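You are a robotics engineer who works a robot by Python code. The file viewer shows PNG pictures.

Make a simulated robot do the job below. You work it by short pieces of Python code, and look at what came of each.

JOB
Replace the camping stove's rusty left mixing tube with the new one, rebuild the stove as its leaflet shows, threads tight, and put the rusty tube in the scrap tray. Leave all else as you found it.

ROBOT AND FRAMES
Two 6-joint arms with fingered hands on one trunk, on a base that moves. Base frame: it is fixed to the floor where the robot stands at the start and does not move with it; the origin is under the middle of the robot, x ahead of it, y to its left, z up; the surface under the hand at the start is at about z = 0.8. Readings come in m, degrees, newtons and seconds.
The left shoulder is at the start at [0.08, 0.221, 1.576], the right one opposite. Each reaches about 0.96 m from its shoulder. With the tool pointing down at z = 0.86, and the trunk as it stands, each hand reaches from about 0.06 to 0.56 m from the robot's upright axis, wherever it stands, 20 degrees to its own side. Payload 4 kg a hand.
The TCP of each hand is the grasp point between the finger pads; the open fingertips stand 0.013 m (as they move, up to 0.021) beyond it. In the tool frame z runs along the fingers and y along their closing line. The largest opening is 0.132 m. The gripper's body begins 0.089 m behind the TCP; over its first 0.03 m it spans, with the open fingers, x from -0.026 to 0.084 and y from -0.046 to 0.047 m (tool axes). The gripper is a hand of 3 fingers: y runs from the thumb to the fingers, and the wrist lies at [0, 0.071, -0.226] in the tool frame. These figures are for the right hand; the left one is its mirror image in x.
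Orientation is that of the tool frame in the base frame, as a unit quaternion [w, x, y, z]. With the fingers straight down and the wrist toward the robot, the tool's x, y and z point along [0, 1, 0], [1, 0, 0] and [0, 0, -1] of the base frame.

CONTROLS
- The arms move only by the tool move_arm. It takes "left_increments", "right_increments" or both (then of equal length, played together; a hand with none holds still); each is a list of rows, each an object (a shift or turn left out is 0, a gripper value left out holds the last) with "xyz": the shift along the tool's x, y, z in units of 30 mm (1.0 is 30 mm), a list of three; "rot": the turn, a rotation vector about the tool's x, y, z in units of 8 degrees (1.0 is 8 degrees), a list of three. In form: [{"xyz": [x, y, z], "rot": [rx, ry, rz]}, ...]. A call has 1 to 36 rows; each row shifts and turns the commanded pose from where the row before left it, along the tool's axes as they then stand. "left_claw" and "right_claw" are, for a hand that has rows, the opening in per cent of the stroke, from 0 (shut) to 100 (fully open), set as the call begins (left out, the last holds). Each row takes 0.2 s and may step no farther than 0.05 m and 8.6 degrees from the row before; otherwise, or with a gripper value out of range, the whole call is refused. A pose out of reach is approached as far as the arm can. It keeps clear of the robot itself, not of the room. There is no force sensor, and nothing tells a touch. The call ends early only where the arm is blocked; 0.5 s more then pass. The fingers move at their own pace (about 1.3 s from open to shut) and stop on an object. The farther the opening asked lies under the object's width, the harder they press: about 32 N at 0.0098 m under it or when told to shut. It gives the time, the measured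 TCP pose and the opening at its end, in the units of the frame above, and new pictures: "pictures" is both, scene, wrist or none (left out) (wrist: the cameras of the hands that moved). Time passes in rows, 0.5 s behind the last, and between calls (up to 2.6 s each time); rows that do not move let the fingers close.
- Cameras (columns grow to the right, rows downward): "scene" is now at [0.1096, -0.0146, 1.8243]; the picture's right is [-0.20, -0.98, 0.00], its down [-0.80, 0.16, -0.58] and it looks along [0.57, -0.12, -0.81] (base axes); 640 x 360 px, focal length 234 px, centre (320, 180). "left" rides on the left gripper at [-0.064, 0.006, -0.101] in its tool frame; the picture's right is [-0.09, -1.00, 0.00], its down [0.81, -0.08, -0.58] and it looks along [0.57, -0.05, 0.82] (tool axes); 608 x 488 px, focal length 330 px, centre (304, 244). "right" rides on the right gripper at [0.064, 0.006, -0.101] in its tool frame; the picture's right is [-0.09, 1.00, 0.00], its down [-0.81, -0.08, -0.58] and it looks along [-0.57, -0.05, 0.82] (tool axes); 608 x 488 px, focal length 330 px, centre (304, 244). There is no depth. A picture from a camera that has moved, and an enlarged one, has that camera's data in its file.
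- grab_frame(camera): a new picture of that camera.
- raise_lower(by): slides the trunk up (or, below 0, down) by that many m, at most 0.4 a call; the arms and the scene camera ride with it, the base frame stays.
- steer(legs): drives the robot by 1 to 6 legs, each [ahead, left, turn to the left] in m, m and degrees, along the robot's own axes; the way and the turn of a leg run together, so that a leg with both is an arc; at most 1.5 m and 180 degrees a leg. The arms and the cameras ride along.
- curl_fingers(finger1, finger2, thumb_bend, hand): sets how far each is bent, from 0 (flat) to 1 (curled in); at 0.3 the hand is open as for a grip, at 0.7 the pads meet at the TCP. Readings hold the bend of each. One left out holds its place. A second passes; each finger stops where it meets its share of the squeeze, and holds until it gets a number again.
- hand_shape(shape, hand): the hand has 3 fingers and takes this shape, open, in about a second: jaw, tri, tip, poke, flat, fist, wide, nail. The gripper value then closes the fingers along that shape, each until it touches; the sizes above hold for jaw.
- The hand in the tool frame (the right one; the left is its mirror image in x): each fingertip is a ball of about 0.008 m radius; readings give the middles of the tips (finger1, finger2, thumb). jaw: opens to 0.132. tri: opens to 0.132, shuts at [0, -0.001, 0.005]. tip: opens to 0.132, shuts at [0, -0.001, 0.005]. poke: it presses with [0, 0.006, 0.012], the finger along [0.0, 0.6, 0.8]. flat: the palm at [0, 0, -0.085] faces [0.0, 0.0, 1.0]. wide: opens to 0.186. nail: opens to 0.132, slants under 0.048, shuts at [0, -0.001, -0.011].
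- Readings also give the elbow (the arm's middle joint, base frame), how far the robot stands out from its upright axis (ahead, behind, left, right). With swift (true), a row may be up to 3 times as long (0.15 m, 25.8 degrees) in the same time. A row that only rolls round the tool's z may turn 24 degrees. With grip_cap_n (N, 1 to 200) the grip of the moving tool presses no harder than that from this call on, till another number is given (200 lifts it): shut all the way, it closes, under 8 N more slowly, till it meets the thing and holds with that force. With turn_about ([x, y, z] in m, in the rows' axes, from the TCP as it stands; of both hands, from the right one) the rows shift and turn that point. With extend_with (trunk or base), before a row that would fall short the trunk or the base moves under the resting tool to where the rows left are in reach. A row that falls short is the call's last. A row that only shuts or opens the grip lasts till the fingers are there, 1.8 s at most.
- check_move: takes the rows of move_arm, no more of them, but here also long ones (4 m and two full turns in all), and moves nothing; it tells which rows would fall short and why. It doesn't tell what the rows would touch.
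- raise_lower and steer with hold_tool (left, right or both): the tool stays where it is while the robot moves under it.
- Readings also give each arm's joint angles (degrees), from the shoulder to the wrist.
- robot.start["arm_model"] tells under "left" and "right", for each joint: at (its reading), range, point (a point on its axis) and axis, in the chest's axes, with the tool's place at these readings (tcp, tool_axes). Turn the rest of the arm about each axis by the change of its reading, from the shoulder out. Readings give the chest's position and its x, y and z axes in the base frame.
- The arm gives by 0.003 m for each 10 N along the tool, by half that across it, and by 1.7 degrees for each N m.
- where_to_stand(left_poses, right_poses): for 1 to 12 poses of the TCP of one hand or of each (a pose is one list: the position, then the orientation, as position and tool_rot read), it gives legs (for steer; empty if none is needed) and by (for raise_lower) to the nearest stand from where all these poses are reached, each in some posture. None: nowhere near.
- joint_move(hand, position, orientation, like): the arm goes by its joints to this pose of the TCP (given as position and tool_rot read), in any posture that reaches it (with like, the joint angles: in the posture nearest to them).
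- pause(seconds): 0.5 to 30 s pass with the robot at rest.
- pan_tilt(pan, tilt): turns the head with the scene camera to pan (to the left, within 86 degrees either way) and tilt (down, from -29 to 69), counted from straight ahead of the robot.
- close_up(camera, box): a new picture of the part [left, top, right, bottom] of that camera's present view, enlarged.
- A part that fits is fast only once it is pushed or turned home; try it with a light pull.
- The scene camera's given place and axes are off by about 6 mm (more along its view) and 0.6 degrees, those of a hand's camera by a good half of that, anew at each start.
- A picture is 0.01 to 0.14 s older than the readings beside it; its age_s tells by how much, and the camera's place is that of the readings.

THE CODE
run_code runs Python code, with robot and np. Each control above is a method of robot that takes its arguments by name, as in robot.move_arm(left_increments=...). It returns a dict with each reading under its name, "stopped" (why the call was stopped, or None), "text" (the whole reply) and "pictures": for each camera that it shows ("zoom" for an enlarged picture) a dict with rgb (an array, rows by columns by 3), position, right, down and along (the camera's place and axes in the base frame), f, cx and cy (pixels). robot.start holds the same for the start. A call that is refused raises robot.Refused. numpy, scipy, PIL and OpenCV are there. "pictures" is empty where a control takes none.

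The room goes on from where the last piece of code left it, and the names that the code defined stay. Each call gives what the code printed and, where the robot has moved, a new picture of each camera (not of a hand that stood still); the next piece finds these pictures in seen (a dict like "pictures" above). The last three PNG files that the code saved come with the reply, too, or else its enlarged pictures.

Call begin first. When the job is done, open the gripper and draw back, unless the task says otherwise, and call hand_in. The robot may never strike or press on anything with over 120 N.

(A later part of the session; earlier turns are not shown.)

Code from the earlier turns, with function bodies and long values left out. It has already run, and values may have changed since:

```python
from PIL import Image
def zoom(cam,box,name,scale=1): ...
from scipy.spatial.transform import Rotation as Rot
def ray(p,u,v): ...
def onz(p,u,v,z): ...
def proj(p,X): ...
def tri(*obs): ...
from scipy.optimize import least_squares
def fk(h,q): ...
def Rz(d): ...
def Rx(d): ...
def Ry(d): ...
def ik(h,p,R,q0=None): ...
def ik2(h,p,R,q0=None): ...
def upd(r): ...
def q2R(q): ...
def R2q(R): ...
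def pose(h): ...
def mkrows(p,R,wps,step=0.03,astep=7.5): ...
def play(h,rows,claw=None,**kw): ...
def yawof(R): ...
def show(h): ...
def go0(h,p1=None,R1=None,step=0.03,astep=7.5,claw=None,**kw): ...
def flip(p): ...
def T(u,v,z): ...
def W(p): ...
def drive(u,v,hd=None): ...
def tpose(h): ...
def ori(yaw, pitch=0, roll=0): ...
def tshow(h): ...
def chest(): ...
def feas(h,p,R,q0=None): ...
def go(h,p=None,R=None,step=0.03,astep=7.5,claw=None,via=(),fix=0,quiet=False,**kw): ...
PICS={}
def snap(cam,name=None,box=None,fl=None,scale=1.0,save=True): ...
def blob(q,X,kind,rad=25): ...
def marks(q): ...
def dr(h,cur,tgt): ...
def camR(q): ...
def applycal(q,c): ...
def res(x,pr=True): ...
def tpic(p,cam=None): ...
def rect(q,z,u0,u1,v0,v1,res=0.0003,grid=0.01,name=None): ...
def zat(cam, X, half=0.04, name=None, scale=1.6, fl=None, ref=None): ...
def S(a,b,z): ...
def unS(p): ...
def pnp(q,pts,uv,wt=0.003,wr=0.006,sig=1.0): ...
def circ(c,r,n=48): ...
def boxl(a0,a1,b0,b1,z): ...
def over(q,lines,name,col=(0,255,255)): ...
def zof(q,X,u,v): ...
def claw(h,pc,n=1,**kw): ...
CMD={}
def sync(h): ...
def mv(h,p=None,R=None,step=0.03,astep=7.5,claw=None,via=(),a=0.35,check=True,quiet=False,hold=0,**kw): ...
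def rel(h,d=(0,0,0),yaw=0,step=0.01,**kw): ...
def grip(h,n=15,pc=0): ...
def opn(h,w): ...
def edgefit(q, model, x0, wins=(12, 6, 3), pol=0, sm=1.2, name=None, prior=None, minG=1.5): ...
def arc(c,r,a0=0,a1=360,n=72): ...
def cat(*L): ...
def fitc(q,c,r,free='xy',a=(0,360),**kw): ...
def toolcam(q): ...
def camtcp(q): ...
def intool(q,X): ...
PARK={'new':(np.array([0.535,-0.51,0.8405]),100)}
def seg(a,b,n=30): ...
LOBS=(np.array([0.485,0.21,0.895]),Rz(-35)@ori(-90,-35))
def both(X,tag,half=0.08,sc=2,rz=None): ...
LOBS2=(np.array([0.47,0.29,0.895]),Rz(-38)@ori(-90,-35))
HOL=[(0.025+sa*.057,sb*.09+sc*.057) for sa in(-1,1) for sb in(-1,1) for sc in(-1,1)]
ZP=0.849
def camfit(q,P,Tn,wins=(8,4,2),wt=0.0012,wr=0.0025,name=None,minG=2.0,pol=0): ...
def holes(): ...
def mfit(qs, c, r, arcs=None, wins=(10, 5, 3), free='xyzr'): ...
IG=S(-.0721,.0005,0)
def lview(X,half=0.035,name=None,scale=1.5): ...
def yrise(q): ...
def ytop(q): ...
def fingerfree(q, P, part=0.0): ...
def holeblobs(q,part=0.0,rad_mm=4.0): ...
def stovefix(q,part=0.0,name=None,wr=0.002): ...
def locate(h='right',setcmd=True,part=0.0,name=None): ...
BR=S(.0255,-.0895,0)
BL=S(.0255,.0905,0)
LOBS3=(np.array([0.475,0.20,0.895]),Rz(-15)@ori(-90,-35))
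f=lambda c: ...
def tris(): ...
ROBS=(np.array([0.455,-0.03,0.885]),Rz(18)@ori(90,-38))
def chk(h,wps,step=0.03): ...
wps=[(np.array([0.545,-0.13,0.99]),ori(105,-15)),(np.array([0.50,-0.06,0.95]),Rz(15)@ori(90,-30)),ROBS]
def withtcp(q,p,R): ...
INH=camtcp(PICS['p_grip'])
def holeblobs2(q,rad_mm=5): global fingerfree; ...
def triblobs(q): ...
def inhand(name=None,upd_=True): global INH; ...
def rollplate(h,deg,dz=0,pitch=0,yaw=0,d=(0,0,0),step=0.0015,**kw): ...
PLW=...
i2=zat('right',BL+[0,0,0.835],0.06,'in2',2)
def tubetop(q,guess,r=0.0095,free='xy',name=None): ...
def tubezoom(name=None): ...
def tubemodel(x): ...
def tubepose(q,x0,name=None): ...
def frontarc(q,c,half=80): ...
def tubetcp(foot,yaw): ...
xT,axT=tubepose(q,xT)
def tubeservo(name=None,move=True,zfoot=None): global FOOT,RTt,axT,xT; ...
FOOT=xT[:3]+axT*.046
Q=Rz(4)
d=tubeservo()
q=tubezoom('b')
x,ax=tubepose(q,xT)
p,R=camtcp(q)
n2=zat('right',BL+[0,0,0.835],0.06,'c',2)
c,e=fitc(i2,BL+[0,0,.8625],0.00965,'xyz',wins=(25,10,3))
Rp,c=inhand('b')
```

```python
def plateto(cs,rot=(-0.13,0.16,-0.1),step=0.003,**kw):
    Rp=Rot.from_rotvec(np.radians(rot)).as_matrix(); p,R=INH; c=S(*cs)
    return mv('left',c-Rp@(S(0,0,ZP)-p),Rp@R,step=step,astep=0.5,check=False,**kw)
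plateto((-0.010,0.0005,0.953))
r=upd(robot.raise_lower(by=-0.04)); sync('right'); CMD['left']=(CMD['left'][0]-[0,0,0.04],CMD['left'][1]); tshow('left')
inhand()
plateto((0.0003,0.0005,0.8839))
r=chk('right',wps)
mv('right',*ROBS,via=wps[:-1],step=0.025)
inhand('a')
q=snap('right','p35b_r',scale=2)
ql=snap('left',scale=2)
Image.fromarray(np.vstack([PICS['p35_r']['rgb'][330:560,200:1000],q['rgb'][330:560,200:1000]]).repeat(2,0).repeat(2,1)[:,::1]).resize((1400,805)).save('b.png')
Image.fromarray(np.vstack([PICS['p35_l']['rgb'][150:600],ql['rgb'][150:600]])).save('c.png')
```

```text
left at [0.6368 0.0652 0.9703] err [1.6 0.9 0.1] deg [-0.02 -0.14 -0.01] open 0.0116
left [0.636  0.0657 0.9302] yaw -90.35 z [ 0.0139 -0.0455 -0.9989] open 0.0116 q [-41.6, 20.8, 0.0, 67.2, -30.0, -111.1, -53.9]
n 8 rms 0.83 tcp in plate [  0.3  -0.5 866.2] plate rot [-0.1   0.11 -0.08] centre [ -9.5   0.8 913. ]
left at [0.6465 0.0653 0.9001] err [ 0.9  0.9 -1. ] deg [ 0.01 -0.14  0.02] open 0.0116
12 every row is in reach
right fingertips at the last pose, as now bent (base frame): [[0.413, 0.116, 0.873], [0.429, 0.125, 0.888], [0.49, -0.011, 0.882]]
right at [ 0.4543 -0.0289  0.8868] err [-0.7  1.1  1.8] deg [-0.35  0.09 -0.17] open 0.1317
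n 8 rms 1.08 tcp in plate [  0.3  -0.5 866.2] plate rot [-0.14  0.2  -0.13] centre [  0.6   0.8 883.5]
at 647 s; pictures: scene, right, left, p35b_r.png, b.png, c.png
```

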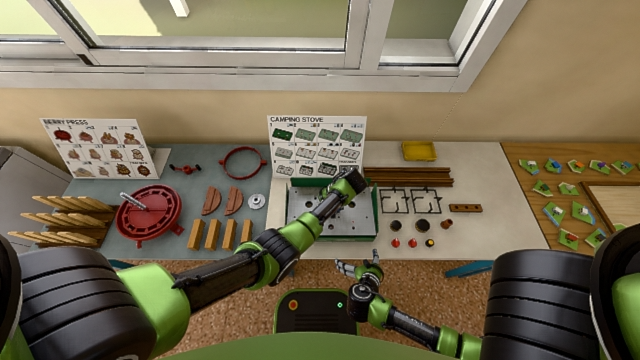

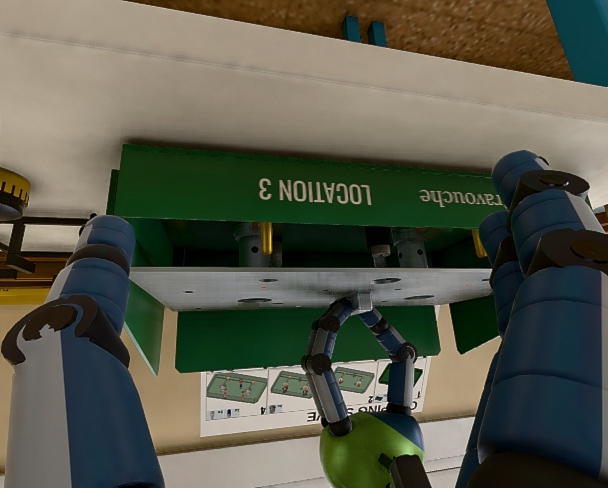

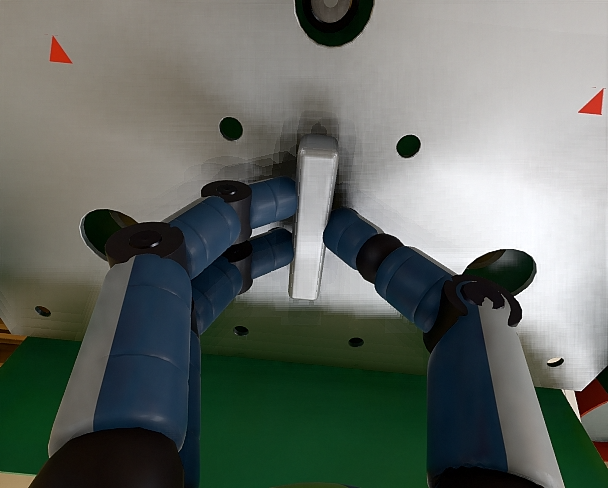

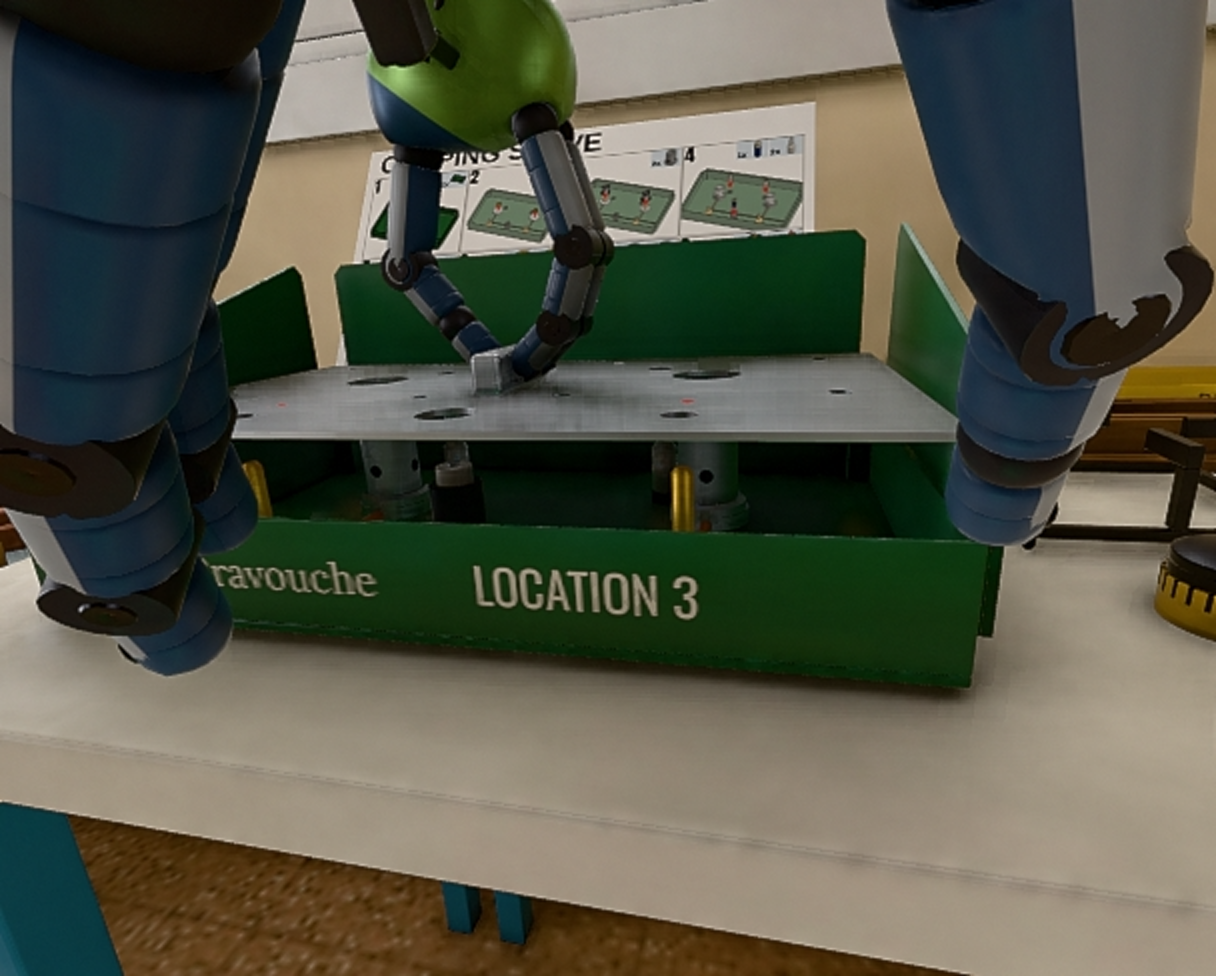

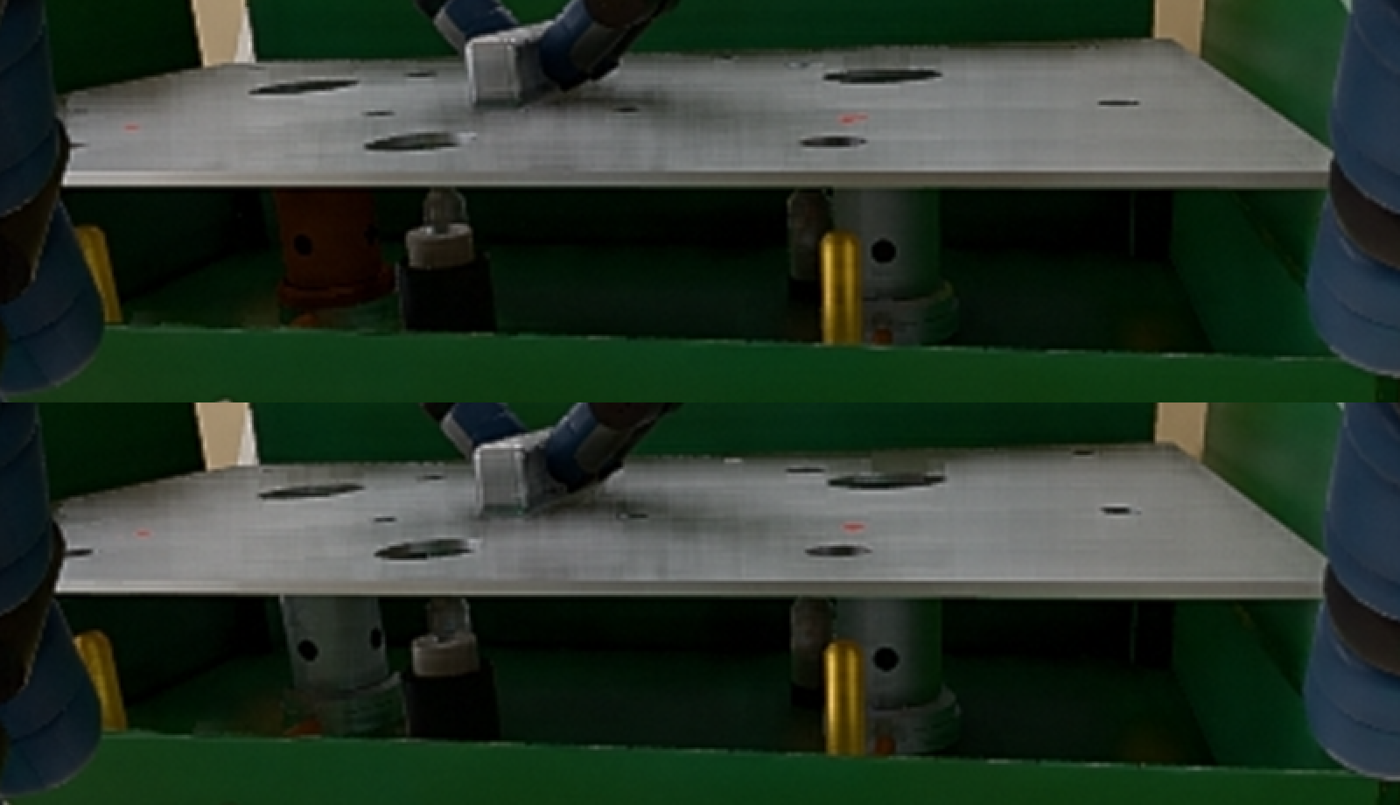

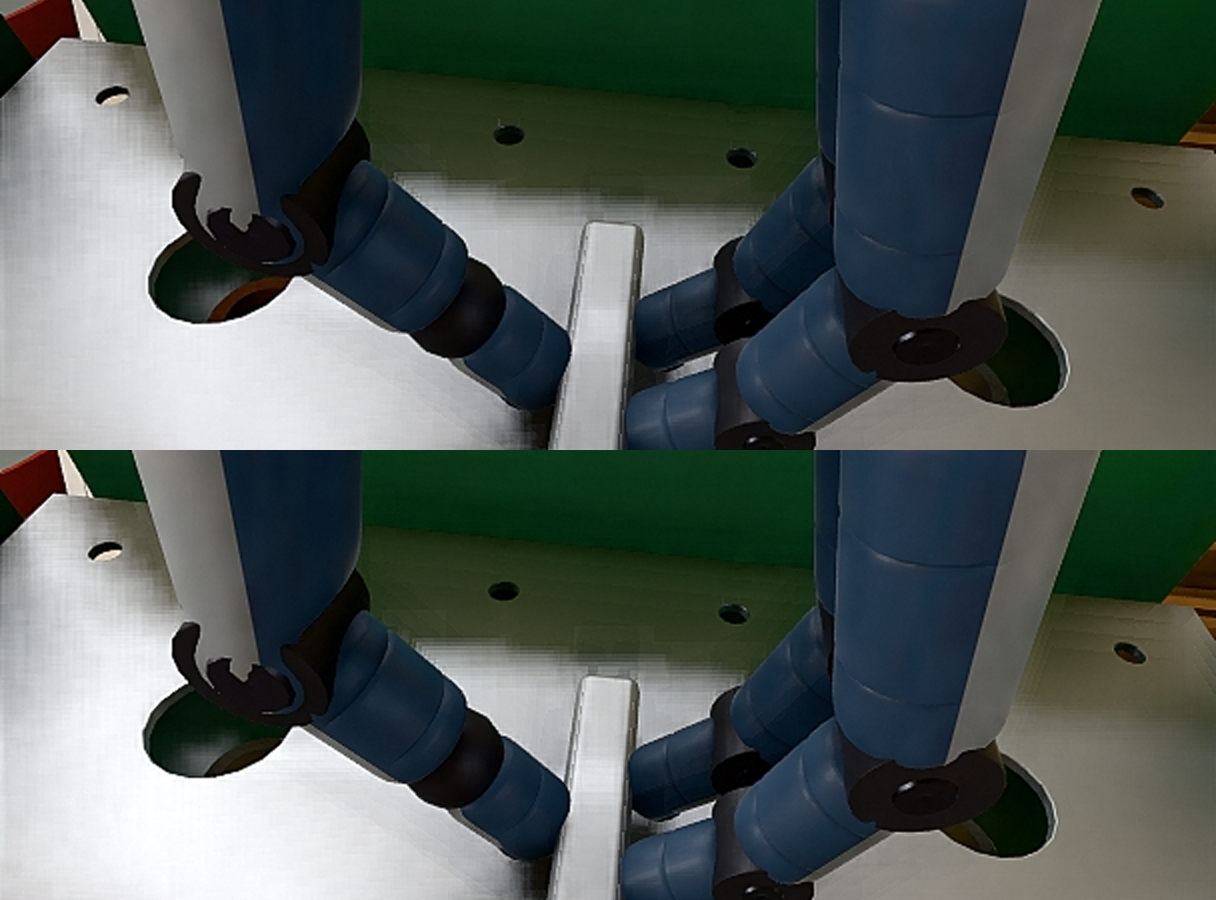

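```python
def platecam(q,inh):
    o=withtcp(q,*inh); B=holeblobs2(o)+triblobs(o)
    f=lambda c: np.r_[(proj(applycal(o,c),np.array([b[0] for b in B]))-np.array([b[1] for b in B])).ravel(),c[:3]/0.01,c[3:]/0.05]
    s=least_squares(f,np.zeros(6),x_scale=0.001,loss='soft_l1'); return applycal(o,s.x)
def batt(q,lift,inh=None):
    o=platecam(q,inh or INH); g=S(-.072,0.0005,0.8625-lift); a=frontarc(o,g,0)[0]
    c,e=fitc(o,g,0.007,'xy',a=(-70,70),wins=(14,6,3)); return np.round(unS(c[:3])*1000,2),e
print('seat',batt(PICS['p_grip'],0,camtcp(PICS['p_grip'])))
print('p20',batt(PICS['p20_l'],0.020,camtcp(PICS['p_grip'])))
print('p35',batt(PICS['p35_l'],0.035,camtcp(PICS['p_grip'])))
print('now',batt(ql,0.0345))
rel('left',[0,0,-0.0145],step=0.0015); inhand()
ql=snap('left','a',scale=2); print('now',batt(ql,0.020))
q=snap('right',scale=2)
Image.fromarray(np.vstack([PICS['p20_r']['rgb'][330:560,200:1000],q['rgb'][330:560,200:1000]])).resize((1400,805),Image.LANCZOS).save('b.png')
```

```text
seat (array([-71.88,   0.67, 862.5 ]), (0.13, 0.99))
p20 (array([-71.99,  -0.61, 842.5 ]), (0.39, 0.68))
p35 (array([-71.2,  -1.5, 827.5]), (0.64, 0.74))
now (array([-73.47,  -0.85, 828.  ]), (0.2, 0.88))
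left at [0.6469 0.0658 0.8874] err [1.  1.1 1.2] deg [ 0.01 -0.09  0.01] open 0.0118
n 8 rms 1.00 tcp in plate [  0.2  -0.6 866.3] plate rot [-0.26  0.34 -0.16] centre [  0.6   0.9 868.9]
now (array([-73.79,  -1.07, 842.5 ]), (0.13, 1.0))
at 649 s; pictures: scene, left, a.png, b.png
```

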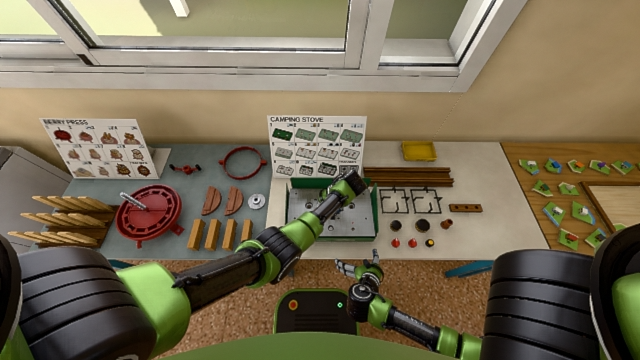

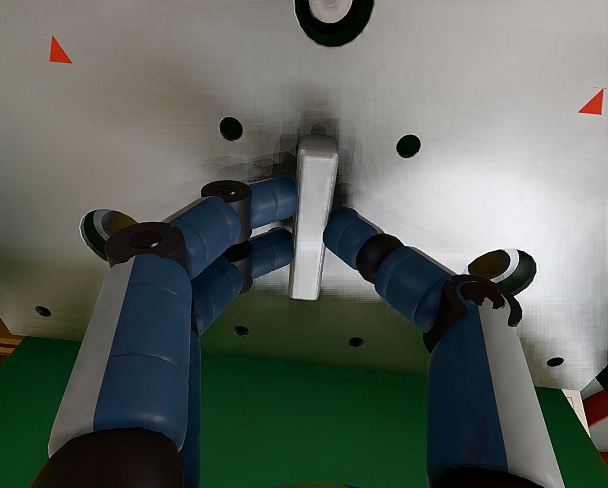

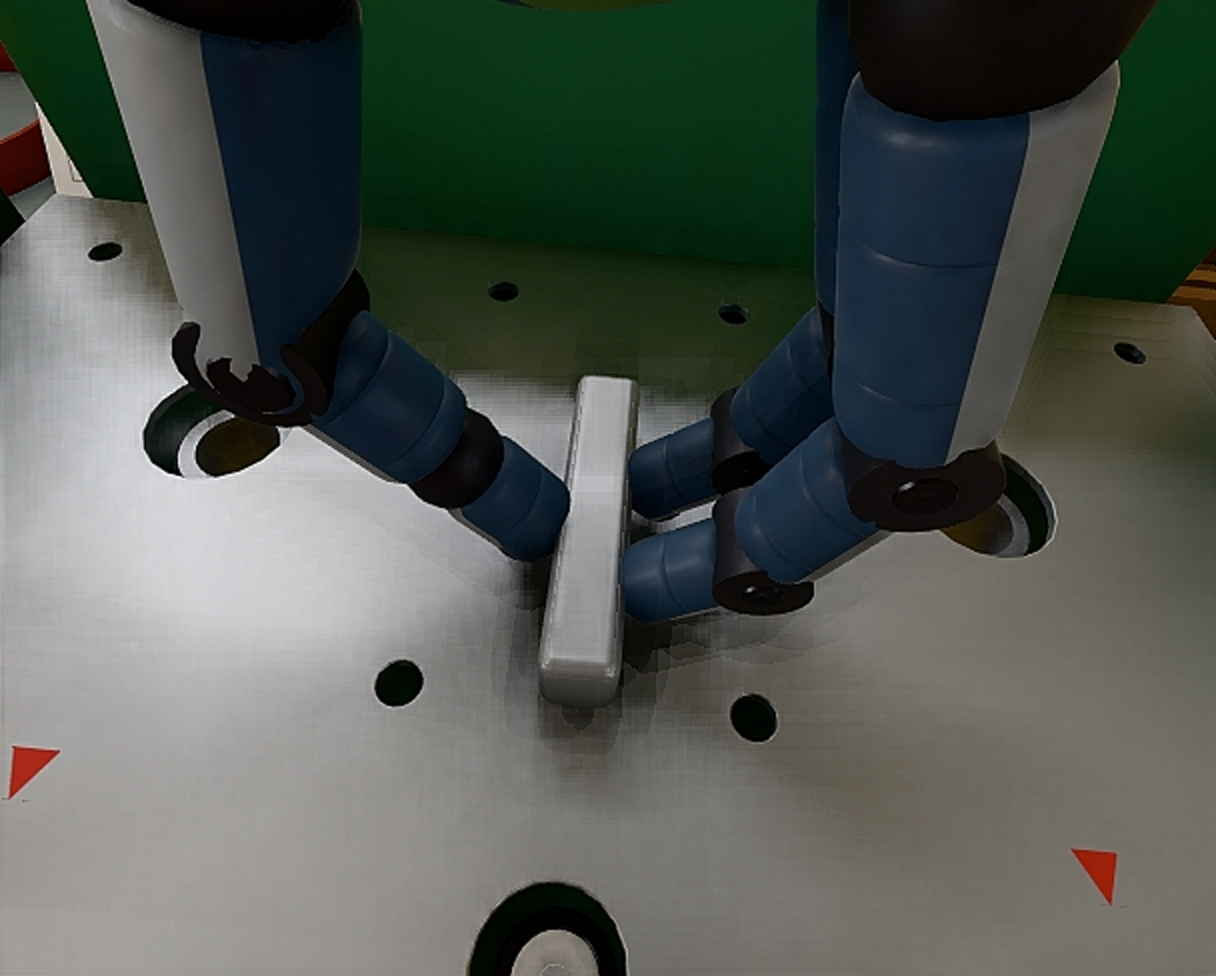

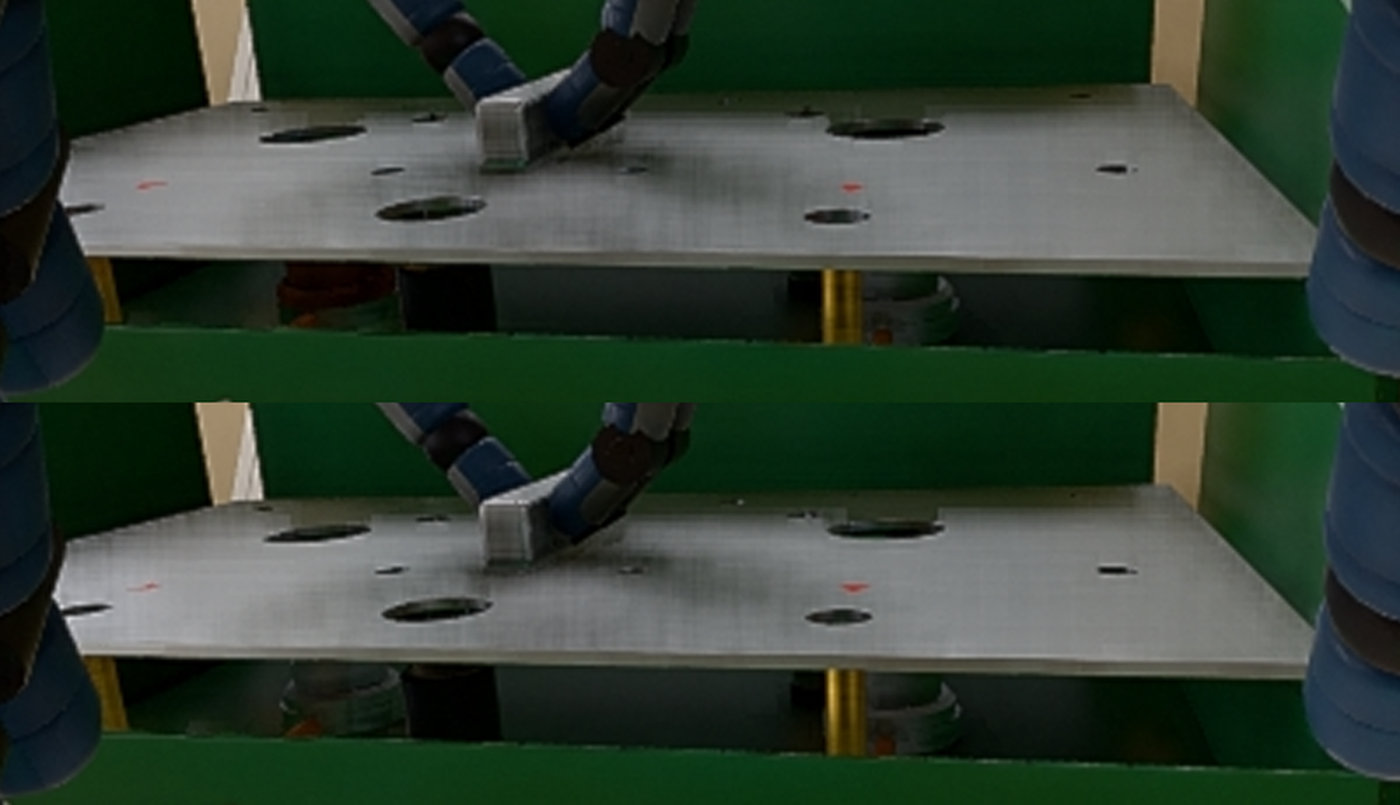

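```python
rollplate('left',-0.15,-0.002,pitch=-0.3,d=(-0.0016,-0.0013,0),step=0.001); inhand()
ql=snap('left',scale=2); b1=batt(ql,0.018); print('now',b1)
e=(b1[0][:2]-np.array([-71.9,0.67]))/1000
rel('left',[0.6*e[0],0.6*e[1],-0.007],step=0.001); inhand()
ql=snap('left',scale=2); b1=batt(ql,0.011); print('now',b1)
e=(b1[0][:2]-np.array([-71.9,0.67]))/1000
rel('left',[0.6*e[0],0.6*e[1],-0.004],step=0.001); inhand()
ql=snap('left','a',scale=2); b1=batt(ql,0.007); print('now',b1)
q=snap('right','b',box=[100,170,520,330],scale=2.2)
```

```text
left at [0.6451 0.0654 0.8838] err [ 0.9  2.  -0.4] deg [0.16 0.21 0.01] open 0.0118
n 8 rms 1.00 tcp in plate [  0.2  -0.6 866.3] plate rot [-0.39  0.01 -0.18] centre [ -1.   -0.4 867. ]
now (array([-72.13,  -0.24, 844.5 ]), (0.1, 1.0))
left at [0.645  0.0646 0.8773] err [1.  1.7 0.1] deg [0.16 0.21 0.01] open 0.0118
n 8 rms 0.93 tcp in plate [  0.2  -0.6 866.3] plate rot [-0.41 -0.04 -0.18] centre [ -1.1  -1.  860. ]
now (array([-71.94,   0.47, 851.5 ]), (0.09, 1.0))
left at [0.6449 0.0637 0.8725] err [ 0.9  1.  -0.7] deg [0.16 0.21 0.01] open 0.0118
n 8 rms 0.94 tcp in plate [  0.2  -0.6 866.3] plate rot [-0.37 -0.05 -0.18] centre [ -1.1  -1.1 856. ]
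now (array([-72.6 ,   0.18, 855.5 ]), (0.11, 1.0))
at 653 s; pictures: scene, left, a.png, b.png
```

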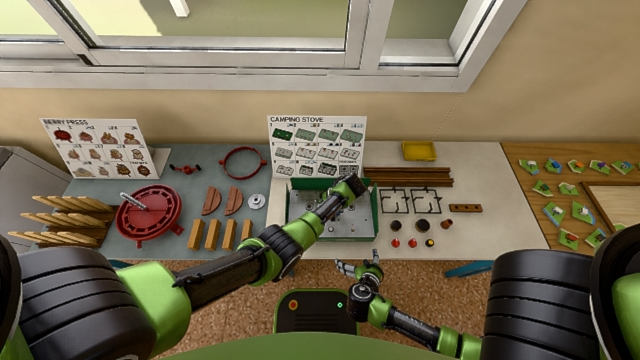

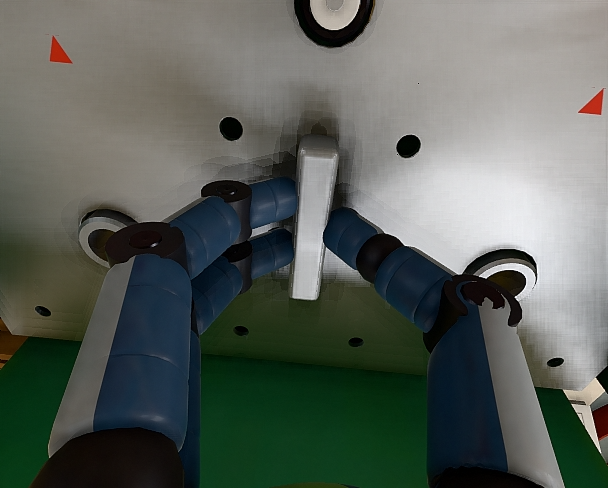

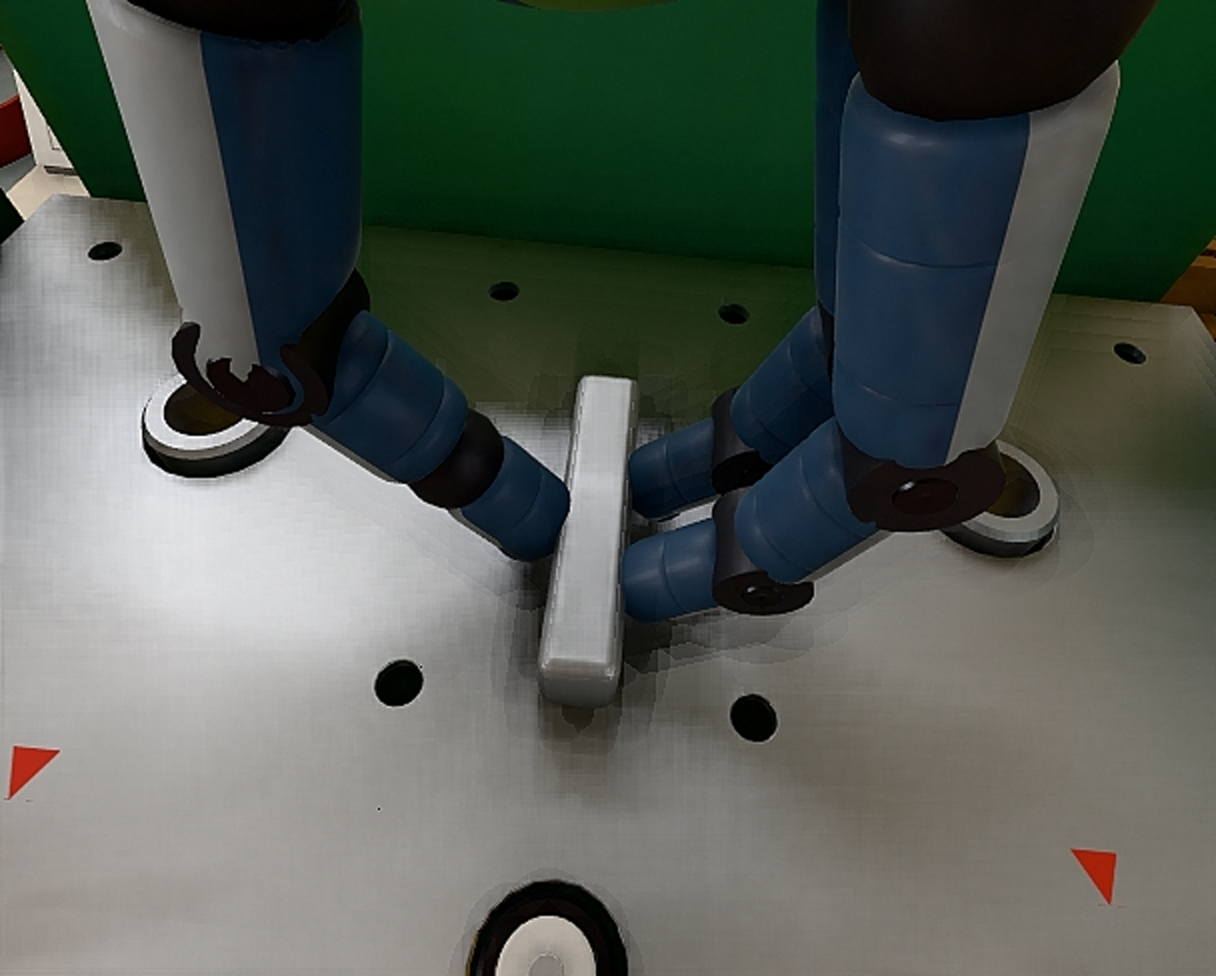

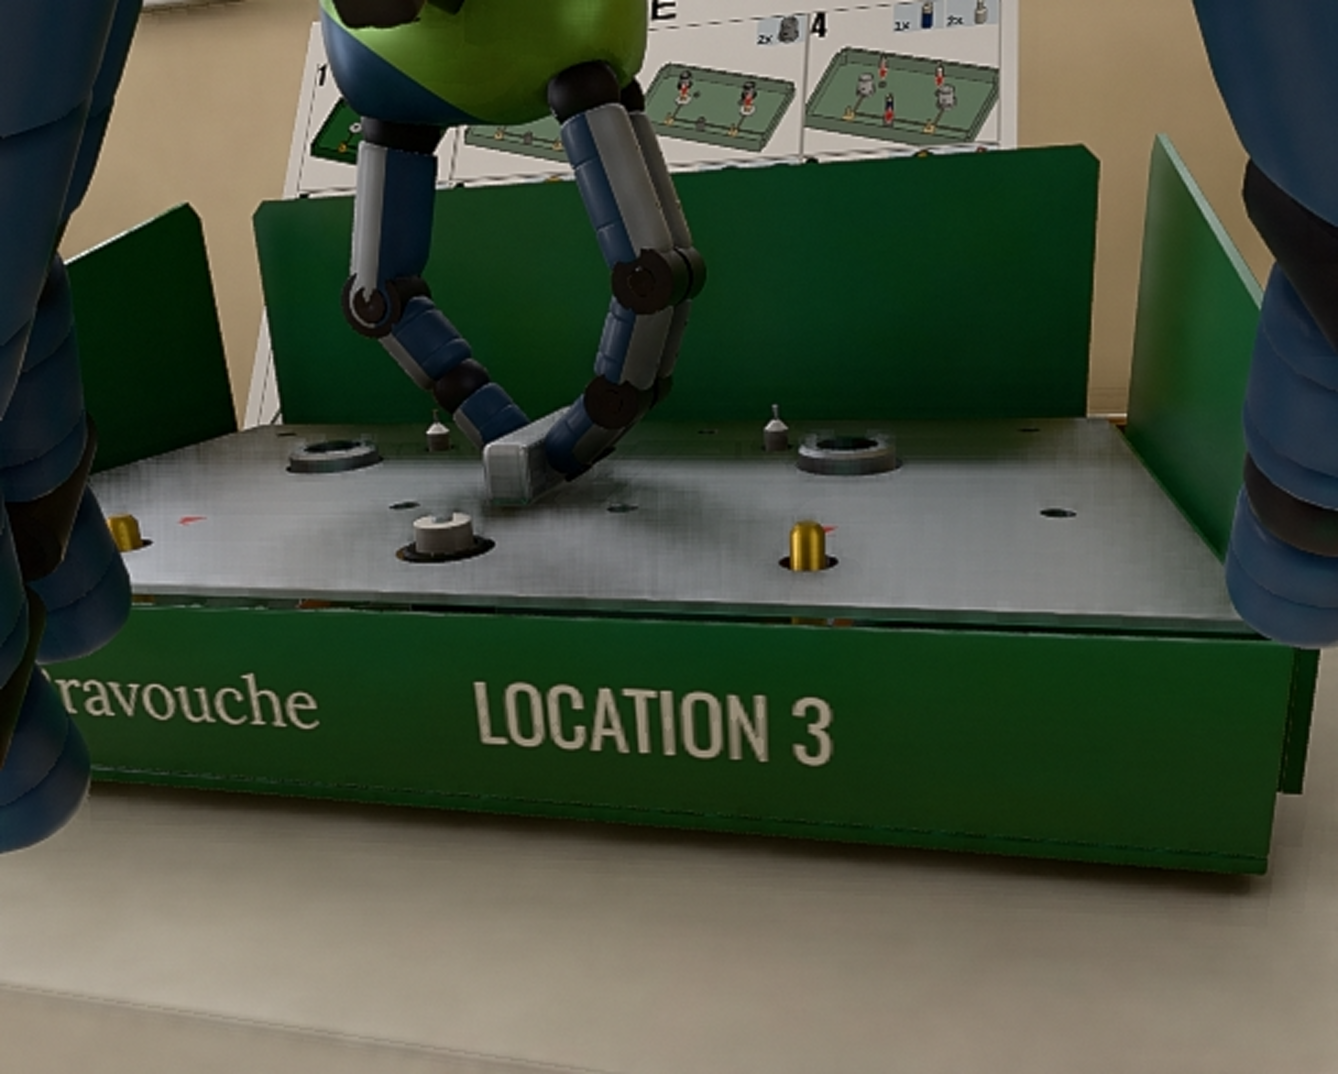

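```python
import inspect
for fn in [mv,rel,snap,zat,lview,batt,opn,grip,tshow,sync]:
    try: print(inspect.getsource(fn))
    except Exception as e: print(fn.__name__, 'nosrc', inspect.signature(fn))
tshow()
print(CMD)
print(sorted(PICS.keys()))
```

```text
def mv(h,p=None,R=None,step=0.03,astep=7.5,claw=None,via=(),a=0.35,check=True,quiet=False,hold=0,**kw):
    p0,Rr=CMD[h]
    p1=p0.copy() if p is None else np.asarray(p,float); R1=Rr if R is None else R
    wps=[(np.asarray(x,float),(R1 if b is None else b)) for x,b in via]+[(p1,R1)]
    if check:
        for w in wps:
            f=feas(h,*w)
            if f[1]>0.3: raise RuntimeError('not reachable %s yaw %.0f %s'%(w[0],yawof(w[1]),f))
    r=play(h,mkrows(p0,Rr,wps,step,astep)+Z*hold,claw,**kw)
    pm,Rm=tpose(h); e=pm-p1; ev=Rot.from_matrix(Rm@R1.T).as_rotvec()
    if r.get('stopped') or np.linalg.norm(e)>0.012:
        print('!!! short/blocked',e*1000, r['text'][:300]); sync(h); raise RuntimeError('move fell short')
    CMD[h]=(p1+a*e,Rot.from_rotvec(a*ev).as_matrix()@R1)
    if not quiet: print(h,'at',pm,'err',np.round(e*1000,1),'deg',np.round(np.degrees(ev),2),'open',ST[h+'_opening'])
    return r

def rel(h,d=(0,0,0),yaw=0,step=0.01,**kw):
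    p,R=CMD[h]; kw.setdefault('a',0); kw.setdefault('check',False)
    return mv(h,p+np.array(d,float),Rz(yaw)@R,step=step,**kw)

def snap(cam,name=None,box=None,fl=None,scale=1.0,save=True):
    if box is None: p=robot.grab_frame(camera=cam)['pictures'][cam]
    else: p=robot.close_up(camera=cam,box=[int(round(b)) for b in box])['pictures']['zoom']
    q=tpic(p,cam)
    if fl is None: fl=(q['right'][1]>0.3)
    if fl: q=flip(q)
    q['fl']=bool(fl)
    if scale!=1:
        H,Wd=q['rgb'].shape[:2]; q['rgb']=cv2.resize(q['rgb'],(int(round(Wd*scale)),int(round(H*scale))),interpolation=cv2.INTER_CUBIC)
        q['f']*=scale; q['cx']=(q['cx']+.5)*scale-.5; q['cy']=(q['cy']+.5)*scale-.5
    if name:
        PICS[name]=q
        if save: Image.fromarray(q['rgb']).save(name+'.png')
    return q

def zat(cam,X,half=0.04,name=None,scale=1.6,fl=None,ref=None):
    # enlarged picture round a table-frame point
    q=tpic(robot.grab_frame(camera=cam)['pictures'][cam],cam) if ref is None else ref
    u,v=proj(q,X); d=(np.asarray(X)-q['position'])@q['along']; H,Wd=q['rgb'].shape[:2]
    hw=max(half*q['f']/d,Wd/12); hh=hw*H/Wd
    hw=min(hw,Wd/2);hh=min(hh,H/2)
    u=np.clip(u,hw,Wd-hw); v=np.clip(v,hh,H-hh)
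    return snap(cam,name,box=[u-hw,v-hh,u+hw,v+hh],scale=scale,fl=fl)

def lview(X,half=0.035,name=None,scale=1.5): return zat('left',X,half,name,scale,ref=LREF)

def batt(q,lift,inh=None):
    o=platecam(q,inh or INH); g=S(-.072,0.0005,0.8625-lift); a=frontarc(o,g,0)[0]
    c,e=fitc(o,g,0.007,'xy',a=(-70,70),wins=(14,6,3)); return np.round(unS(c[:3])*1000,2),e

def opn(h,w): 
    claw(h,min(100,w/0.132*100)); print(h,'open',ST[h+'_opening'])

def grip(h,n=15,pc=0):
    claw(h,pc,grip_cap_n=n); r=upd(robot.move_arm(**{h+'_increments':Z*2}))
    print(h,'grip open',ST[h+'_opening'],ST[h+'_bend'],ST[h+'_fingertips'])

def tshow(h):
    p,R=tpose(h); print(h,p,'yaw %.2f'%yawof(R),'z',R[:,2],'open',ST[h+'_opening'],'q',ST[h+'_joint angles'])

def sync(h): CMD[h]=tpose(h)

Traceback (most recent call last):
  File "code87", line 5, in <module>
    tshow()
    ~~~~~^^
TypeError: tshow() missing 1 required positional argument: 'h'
at 653 s; pictures: none, as the robot has not moved
```

```python
tshow('left');tshow('right')
print(CMD)
print(sorted(PICS.keys()))
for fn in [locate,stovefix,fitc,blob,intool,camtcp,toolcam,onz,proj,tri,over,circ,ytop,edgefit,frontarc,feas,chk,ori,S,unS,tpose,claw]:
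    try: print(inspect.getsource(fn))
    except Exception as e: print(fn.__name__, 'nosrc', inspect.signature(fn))
print(wps, ROBS, LOBS, LOBS2, LOBS3, PARK, HOL, BR, BL, IG)
snap('right','now_r',scale=1.5);snap('left','now_l',scale=1.5);
zat('scene',S(0,0,0.85),0.25,'now_s',1.5);
```

```text
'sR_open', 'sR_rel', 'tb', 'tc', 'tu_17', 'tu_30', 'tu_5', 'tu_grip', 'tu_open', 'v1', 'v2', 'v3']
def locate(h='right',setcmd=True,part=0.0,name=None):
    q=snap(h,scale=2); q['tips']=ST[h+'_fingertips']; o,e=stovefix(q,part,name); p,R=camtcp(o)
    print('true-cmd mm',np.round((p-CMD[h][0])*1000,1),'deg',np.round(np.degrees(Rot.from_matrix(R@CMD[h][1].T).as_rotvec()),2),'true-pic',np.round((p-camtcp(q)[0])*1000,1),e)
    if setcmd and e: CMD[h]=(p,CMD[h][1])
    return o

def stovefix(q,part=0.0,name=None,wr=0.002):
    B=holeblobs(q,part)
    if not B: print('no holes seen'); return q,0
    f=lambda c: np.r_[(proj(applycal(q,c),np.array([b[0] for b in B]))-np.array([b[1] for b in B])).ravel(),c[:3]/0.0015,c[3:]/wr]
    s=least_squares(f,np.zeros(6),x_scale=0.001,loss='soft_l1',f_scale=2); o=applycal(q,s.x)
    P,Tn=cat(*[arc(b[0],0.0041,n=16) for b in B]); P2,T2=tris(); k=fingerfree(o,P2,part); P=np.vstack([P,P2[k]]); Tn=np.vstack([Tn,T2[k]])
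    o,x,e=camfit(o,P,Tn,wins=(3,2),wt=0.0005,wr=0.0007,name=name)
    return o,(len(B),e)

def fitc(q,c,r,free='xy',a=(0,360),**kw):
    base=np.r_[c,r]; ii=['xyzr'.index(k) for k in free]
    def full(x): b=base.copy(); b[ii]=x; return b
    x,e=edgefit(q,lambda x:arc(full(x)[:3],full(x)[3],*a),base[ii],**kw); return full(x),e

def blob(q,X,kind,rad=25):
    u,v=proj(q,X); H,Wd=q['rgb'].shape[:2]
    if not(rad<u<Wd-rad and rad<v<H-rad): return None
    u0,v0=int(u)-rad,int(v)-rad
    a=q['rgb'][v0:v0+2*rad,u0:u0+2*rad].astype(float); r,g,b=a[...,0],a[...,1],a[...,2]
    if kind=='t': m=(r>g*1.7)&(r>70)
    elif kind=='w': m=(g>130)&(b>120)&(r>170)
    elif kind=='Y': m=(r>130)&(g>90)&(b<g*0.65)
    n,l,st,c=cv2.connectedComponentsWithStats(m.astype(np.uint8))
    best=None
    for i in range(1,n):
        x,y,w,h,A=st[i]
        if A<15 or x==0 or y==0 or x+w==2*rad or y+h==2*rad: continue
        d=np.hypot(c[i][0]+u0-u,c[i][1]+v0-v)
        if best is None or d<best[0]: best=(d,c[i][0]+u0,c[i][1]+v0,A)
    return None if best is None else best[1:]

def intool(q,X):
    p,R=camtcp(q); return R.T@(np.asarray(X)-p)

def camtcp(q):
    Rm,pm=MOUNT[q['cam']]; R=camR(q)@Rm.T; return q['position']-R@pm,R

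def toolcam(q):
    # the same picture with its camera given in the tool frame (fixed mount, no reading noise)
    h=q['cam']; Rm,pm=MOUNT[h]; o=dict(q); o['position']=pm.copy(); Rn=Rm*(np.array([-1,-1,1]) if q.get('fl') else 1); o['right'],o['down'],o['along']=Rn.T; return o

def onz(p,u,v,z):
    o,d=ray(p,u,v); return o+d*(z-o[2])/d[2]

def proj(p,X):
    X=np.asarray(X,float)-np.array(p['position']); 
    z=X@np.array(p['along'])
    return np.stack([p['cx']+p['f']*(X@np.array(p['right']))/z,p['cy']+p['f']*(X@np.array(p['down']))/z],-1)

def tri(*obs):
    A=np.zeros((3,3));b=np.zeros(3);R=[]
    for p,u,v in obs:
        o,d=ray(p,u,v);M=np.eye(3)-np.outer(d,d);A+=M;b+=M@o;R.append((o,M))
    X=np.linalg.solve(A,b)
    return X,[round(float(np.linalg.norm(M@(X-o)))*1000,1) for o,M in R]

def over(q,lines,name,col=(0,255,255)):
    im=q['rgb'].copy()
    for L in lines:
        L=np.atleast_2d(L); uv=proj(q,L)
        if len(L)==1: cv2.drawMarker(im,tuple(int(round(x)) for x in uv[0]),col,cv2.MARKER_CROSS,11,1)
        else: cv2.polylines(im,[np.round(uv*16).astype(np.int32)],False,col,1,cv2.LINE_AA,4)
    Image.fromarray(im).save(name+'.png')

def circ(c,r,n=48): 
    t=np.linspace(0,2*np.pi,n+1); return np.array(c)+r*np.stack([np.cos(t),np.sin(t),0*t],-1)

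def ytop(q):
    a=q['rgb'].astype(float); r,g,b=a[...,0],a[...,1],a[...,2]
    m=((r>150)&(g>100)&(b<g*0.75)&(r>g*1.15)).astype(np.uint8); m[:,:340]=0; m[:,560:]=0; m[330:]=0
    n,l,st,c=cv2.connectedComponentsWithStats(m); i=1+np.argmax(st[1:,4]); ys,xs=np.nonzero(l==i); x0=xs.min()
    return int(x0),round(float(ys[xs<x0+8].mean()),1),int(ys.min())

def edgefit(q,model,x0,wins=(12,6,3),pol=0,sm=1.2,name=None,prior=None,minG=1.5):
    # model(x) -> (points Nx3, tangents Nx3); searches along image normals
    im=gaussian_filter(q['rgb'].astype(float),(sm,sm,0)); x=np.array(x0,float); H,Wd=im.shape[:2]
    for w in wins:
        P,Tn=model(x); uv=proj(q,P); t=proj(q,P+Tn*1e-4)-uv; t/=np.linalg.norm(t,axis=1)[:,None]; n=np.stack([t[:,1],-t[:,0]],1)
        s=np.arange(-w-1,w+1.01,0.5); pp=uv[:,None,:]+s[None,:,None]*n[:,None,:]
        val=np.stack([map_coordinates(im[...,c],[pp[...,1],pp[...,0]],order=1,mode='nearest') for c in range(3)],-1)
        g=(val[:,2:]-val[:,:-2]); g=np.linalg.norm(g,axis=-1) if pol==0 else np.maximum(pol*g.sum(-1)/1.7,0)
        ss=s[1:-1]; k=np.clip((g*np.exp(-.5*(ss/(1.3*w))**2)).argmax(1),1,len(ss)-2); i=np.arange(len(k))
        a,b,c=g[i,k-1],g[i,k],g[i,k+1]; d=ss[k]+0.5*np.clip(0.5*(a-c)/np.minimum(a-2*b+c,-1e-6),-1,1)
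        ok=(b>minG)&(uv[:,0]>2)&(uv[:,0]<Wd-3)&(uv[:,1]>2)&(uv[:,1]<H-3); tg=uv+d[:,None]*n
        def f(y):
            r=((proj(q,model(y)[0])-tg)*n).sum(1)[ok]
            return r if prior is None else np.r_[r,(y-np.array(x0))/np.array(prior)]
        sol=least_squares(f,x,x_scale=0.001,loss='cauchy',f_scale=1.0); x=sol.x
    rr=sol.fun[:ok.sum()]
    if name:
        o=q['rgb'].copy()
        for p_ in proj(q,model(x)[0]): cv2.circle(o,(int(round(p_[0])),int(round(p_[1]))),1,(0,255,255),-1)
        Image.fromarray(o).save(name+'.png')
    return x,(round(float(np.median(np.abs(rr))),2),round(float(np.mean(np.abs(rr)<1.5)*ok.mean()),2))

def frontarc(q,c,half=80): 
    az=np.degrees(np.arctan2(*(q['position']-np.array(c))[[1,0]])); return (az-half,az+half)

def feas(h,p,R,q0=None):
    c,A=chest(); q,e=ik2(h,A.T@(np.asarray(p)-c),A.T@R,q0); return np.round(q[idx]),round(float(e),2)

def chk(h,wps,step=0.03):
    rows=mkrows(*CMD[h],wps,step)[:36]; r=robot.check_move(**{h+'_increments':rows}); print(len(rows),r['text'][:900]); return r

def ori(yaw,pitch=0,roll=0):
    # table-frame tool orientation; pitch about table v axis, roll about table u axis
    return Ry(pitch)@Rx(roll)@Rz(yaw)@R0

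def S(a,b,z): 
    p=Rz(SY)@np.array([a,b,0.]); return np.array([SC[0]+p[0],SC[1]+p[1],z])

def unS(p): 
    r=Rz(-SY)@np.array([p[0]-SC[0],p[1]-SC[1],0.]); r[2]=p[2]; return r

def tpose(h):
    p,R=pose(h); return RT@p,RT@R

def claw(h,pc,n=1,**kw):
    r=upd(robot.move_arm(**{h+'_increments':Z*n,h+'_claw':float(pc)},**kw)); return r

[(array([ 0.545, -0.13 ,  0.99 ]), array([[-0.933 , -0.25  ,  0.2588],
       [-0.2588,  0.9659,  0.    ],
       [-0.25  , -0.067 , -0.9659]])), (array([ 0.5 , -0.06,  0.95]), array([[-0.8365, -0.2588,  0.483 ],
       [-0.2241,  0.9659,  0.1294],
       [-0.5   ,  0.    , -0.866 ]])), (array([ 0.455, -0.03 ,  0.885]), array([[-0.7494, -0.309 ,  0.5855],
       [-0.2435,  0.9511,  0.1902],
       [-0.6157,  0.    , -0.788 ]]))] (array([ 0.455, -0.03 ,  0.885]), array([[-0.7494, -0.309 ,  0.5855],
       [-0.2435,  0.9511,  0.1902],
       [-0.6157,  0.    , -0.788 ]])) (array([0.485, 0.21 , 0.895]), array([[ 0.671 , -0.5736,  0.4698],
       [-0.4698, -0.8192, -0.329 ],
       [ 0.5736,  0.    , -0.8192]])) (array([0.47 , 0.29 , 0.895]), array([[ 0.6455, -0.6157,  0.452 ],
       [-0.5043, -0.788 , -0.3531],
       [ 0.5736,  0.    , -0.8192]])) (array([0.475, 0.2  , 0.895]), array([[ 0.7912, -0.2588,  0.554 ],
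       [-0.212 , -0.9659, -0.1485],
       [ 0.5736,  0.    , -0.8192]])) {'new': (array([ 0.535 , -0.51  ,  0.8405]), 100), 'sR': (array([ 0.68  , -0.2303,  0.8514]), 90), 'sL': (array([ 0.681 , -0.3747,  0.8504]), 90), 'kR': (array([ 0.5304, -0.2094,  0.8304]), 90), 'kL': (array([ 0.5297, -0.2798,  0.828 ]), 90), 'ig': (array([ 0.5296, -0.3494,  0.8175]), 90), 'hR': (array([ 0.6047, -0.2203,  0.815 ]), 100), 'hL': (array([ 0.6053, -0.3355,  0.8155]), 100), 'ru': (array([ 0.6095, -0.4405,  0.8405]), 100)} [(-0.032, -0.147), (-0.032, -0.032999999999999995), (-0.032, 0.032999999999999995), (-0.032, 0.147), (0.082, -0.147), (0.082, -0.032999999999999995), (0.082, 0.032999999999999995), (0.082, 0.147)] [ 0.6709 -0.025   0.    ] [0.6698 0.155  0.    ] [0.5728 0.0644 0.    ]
at 653 s; pictures: now_r.png, now_l.png, now_s.png
```

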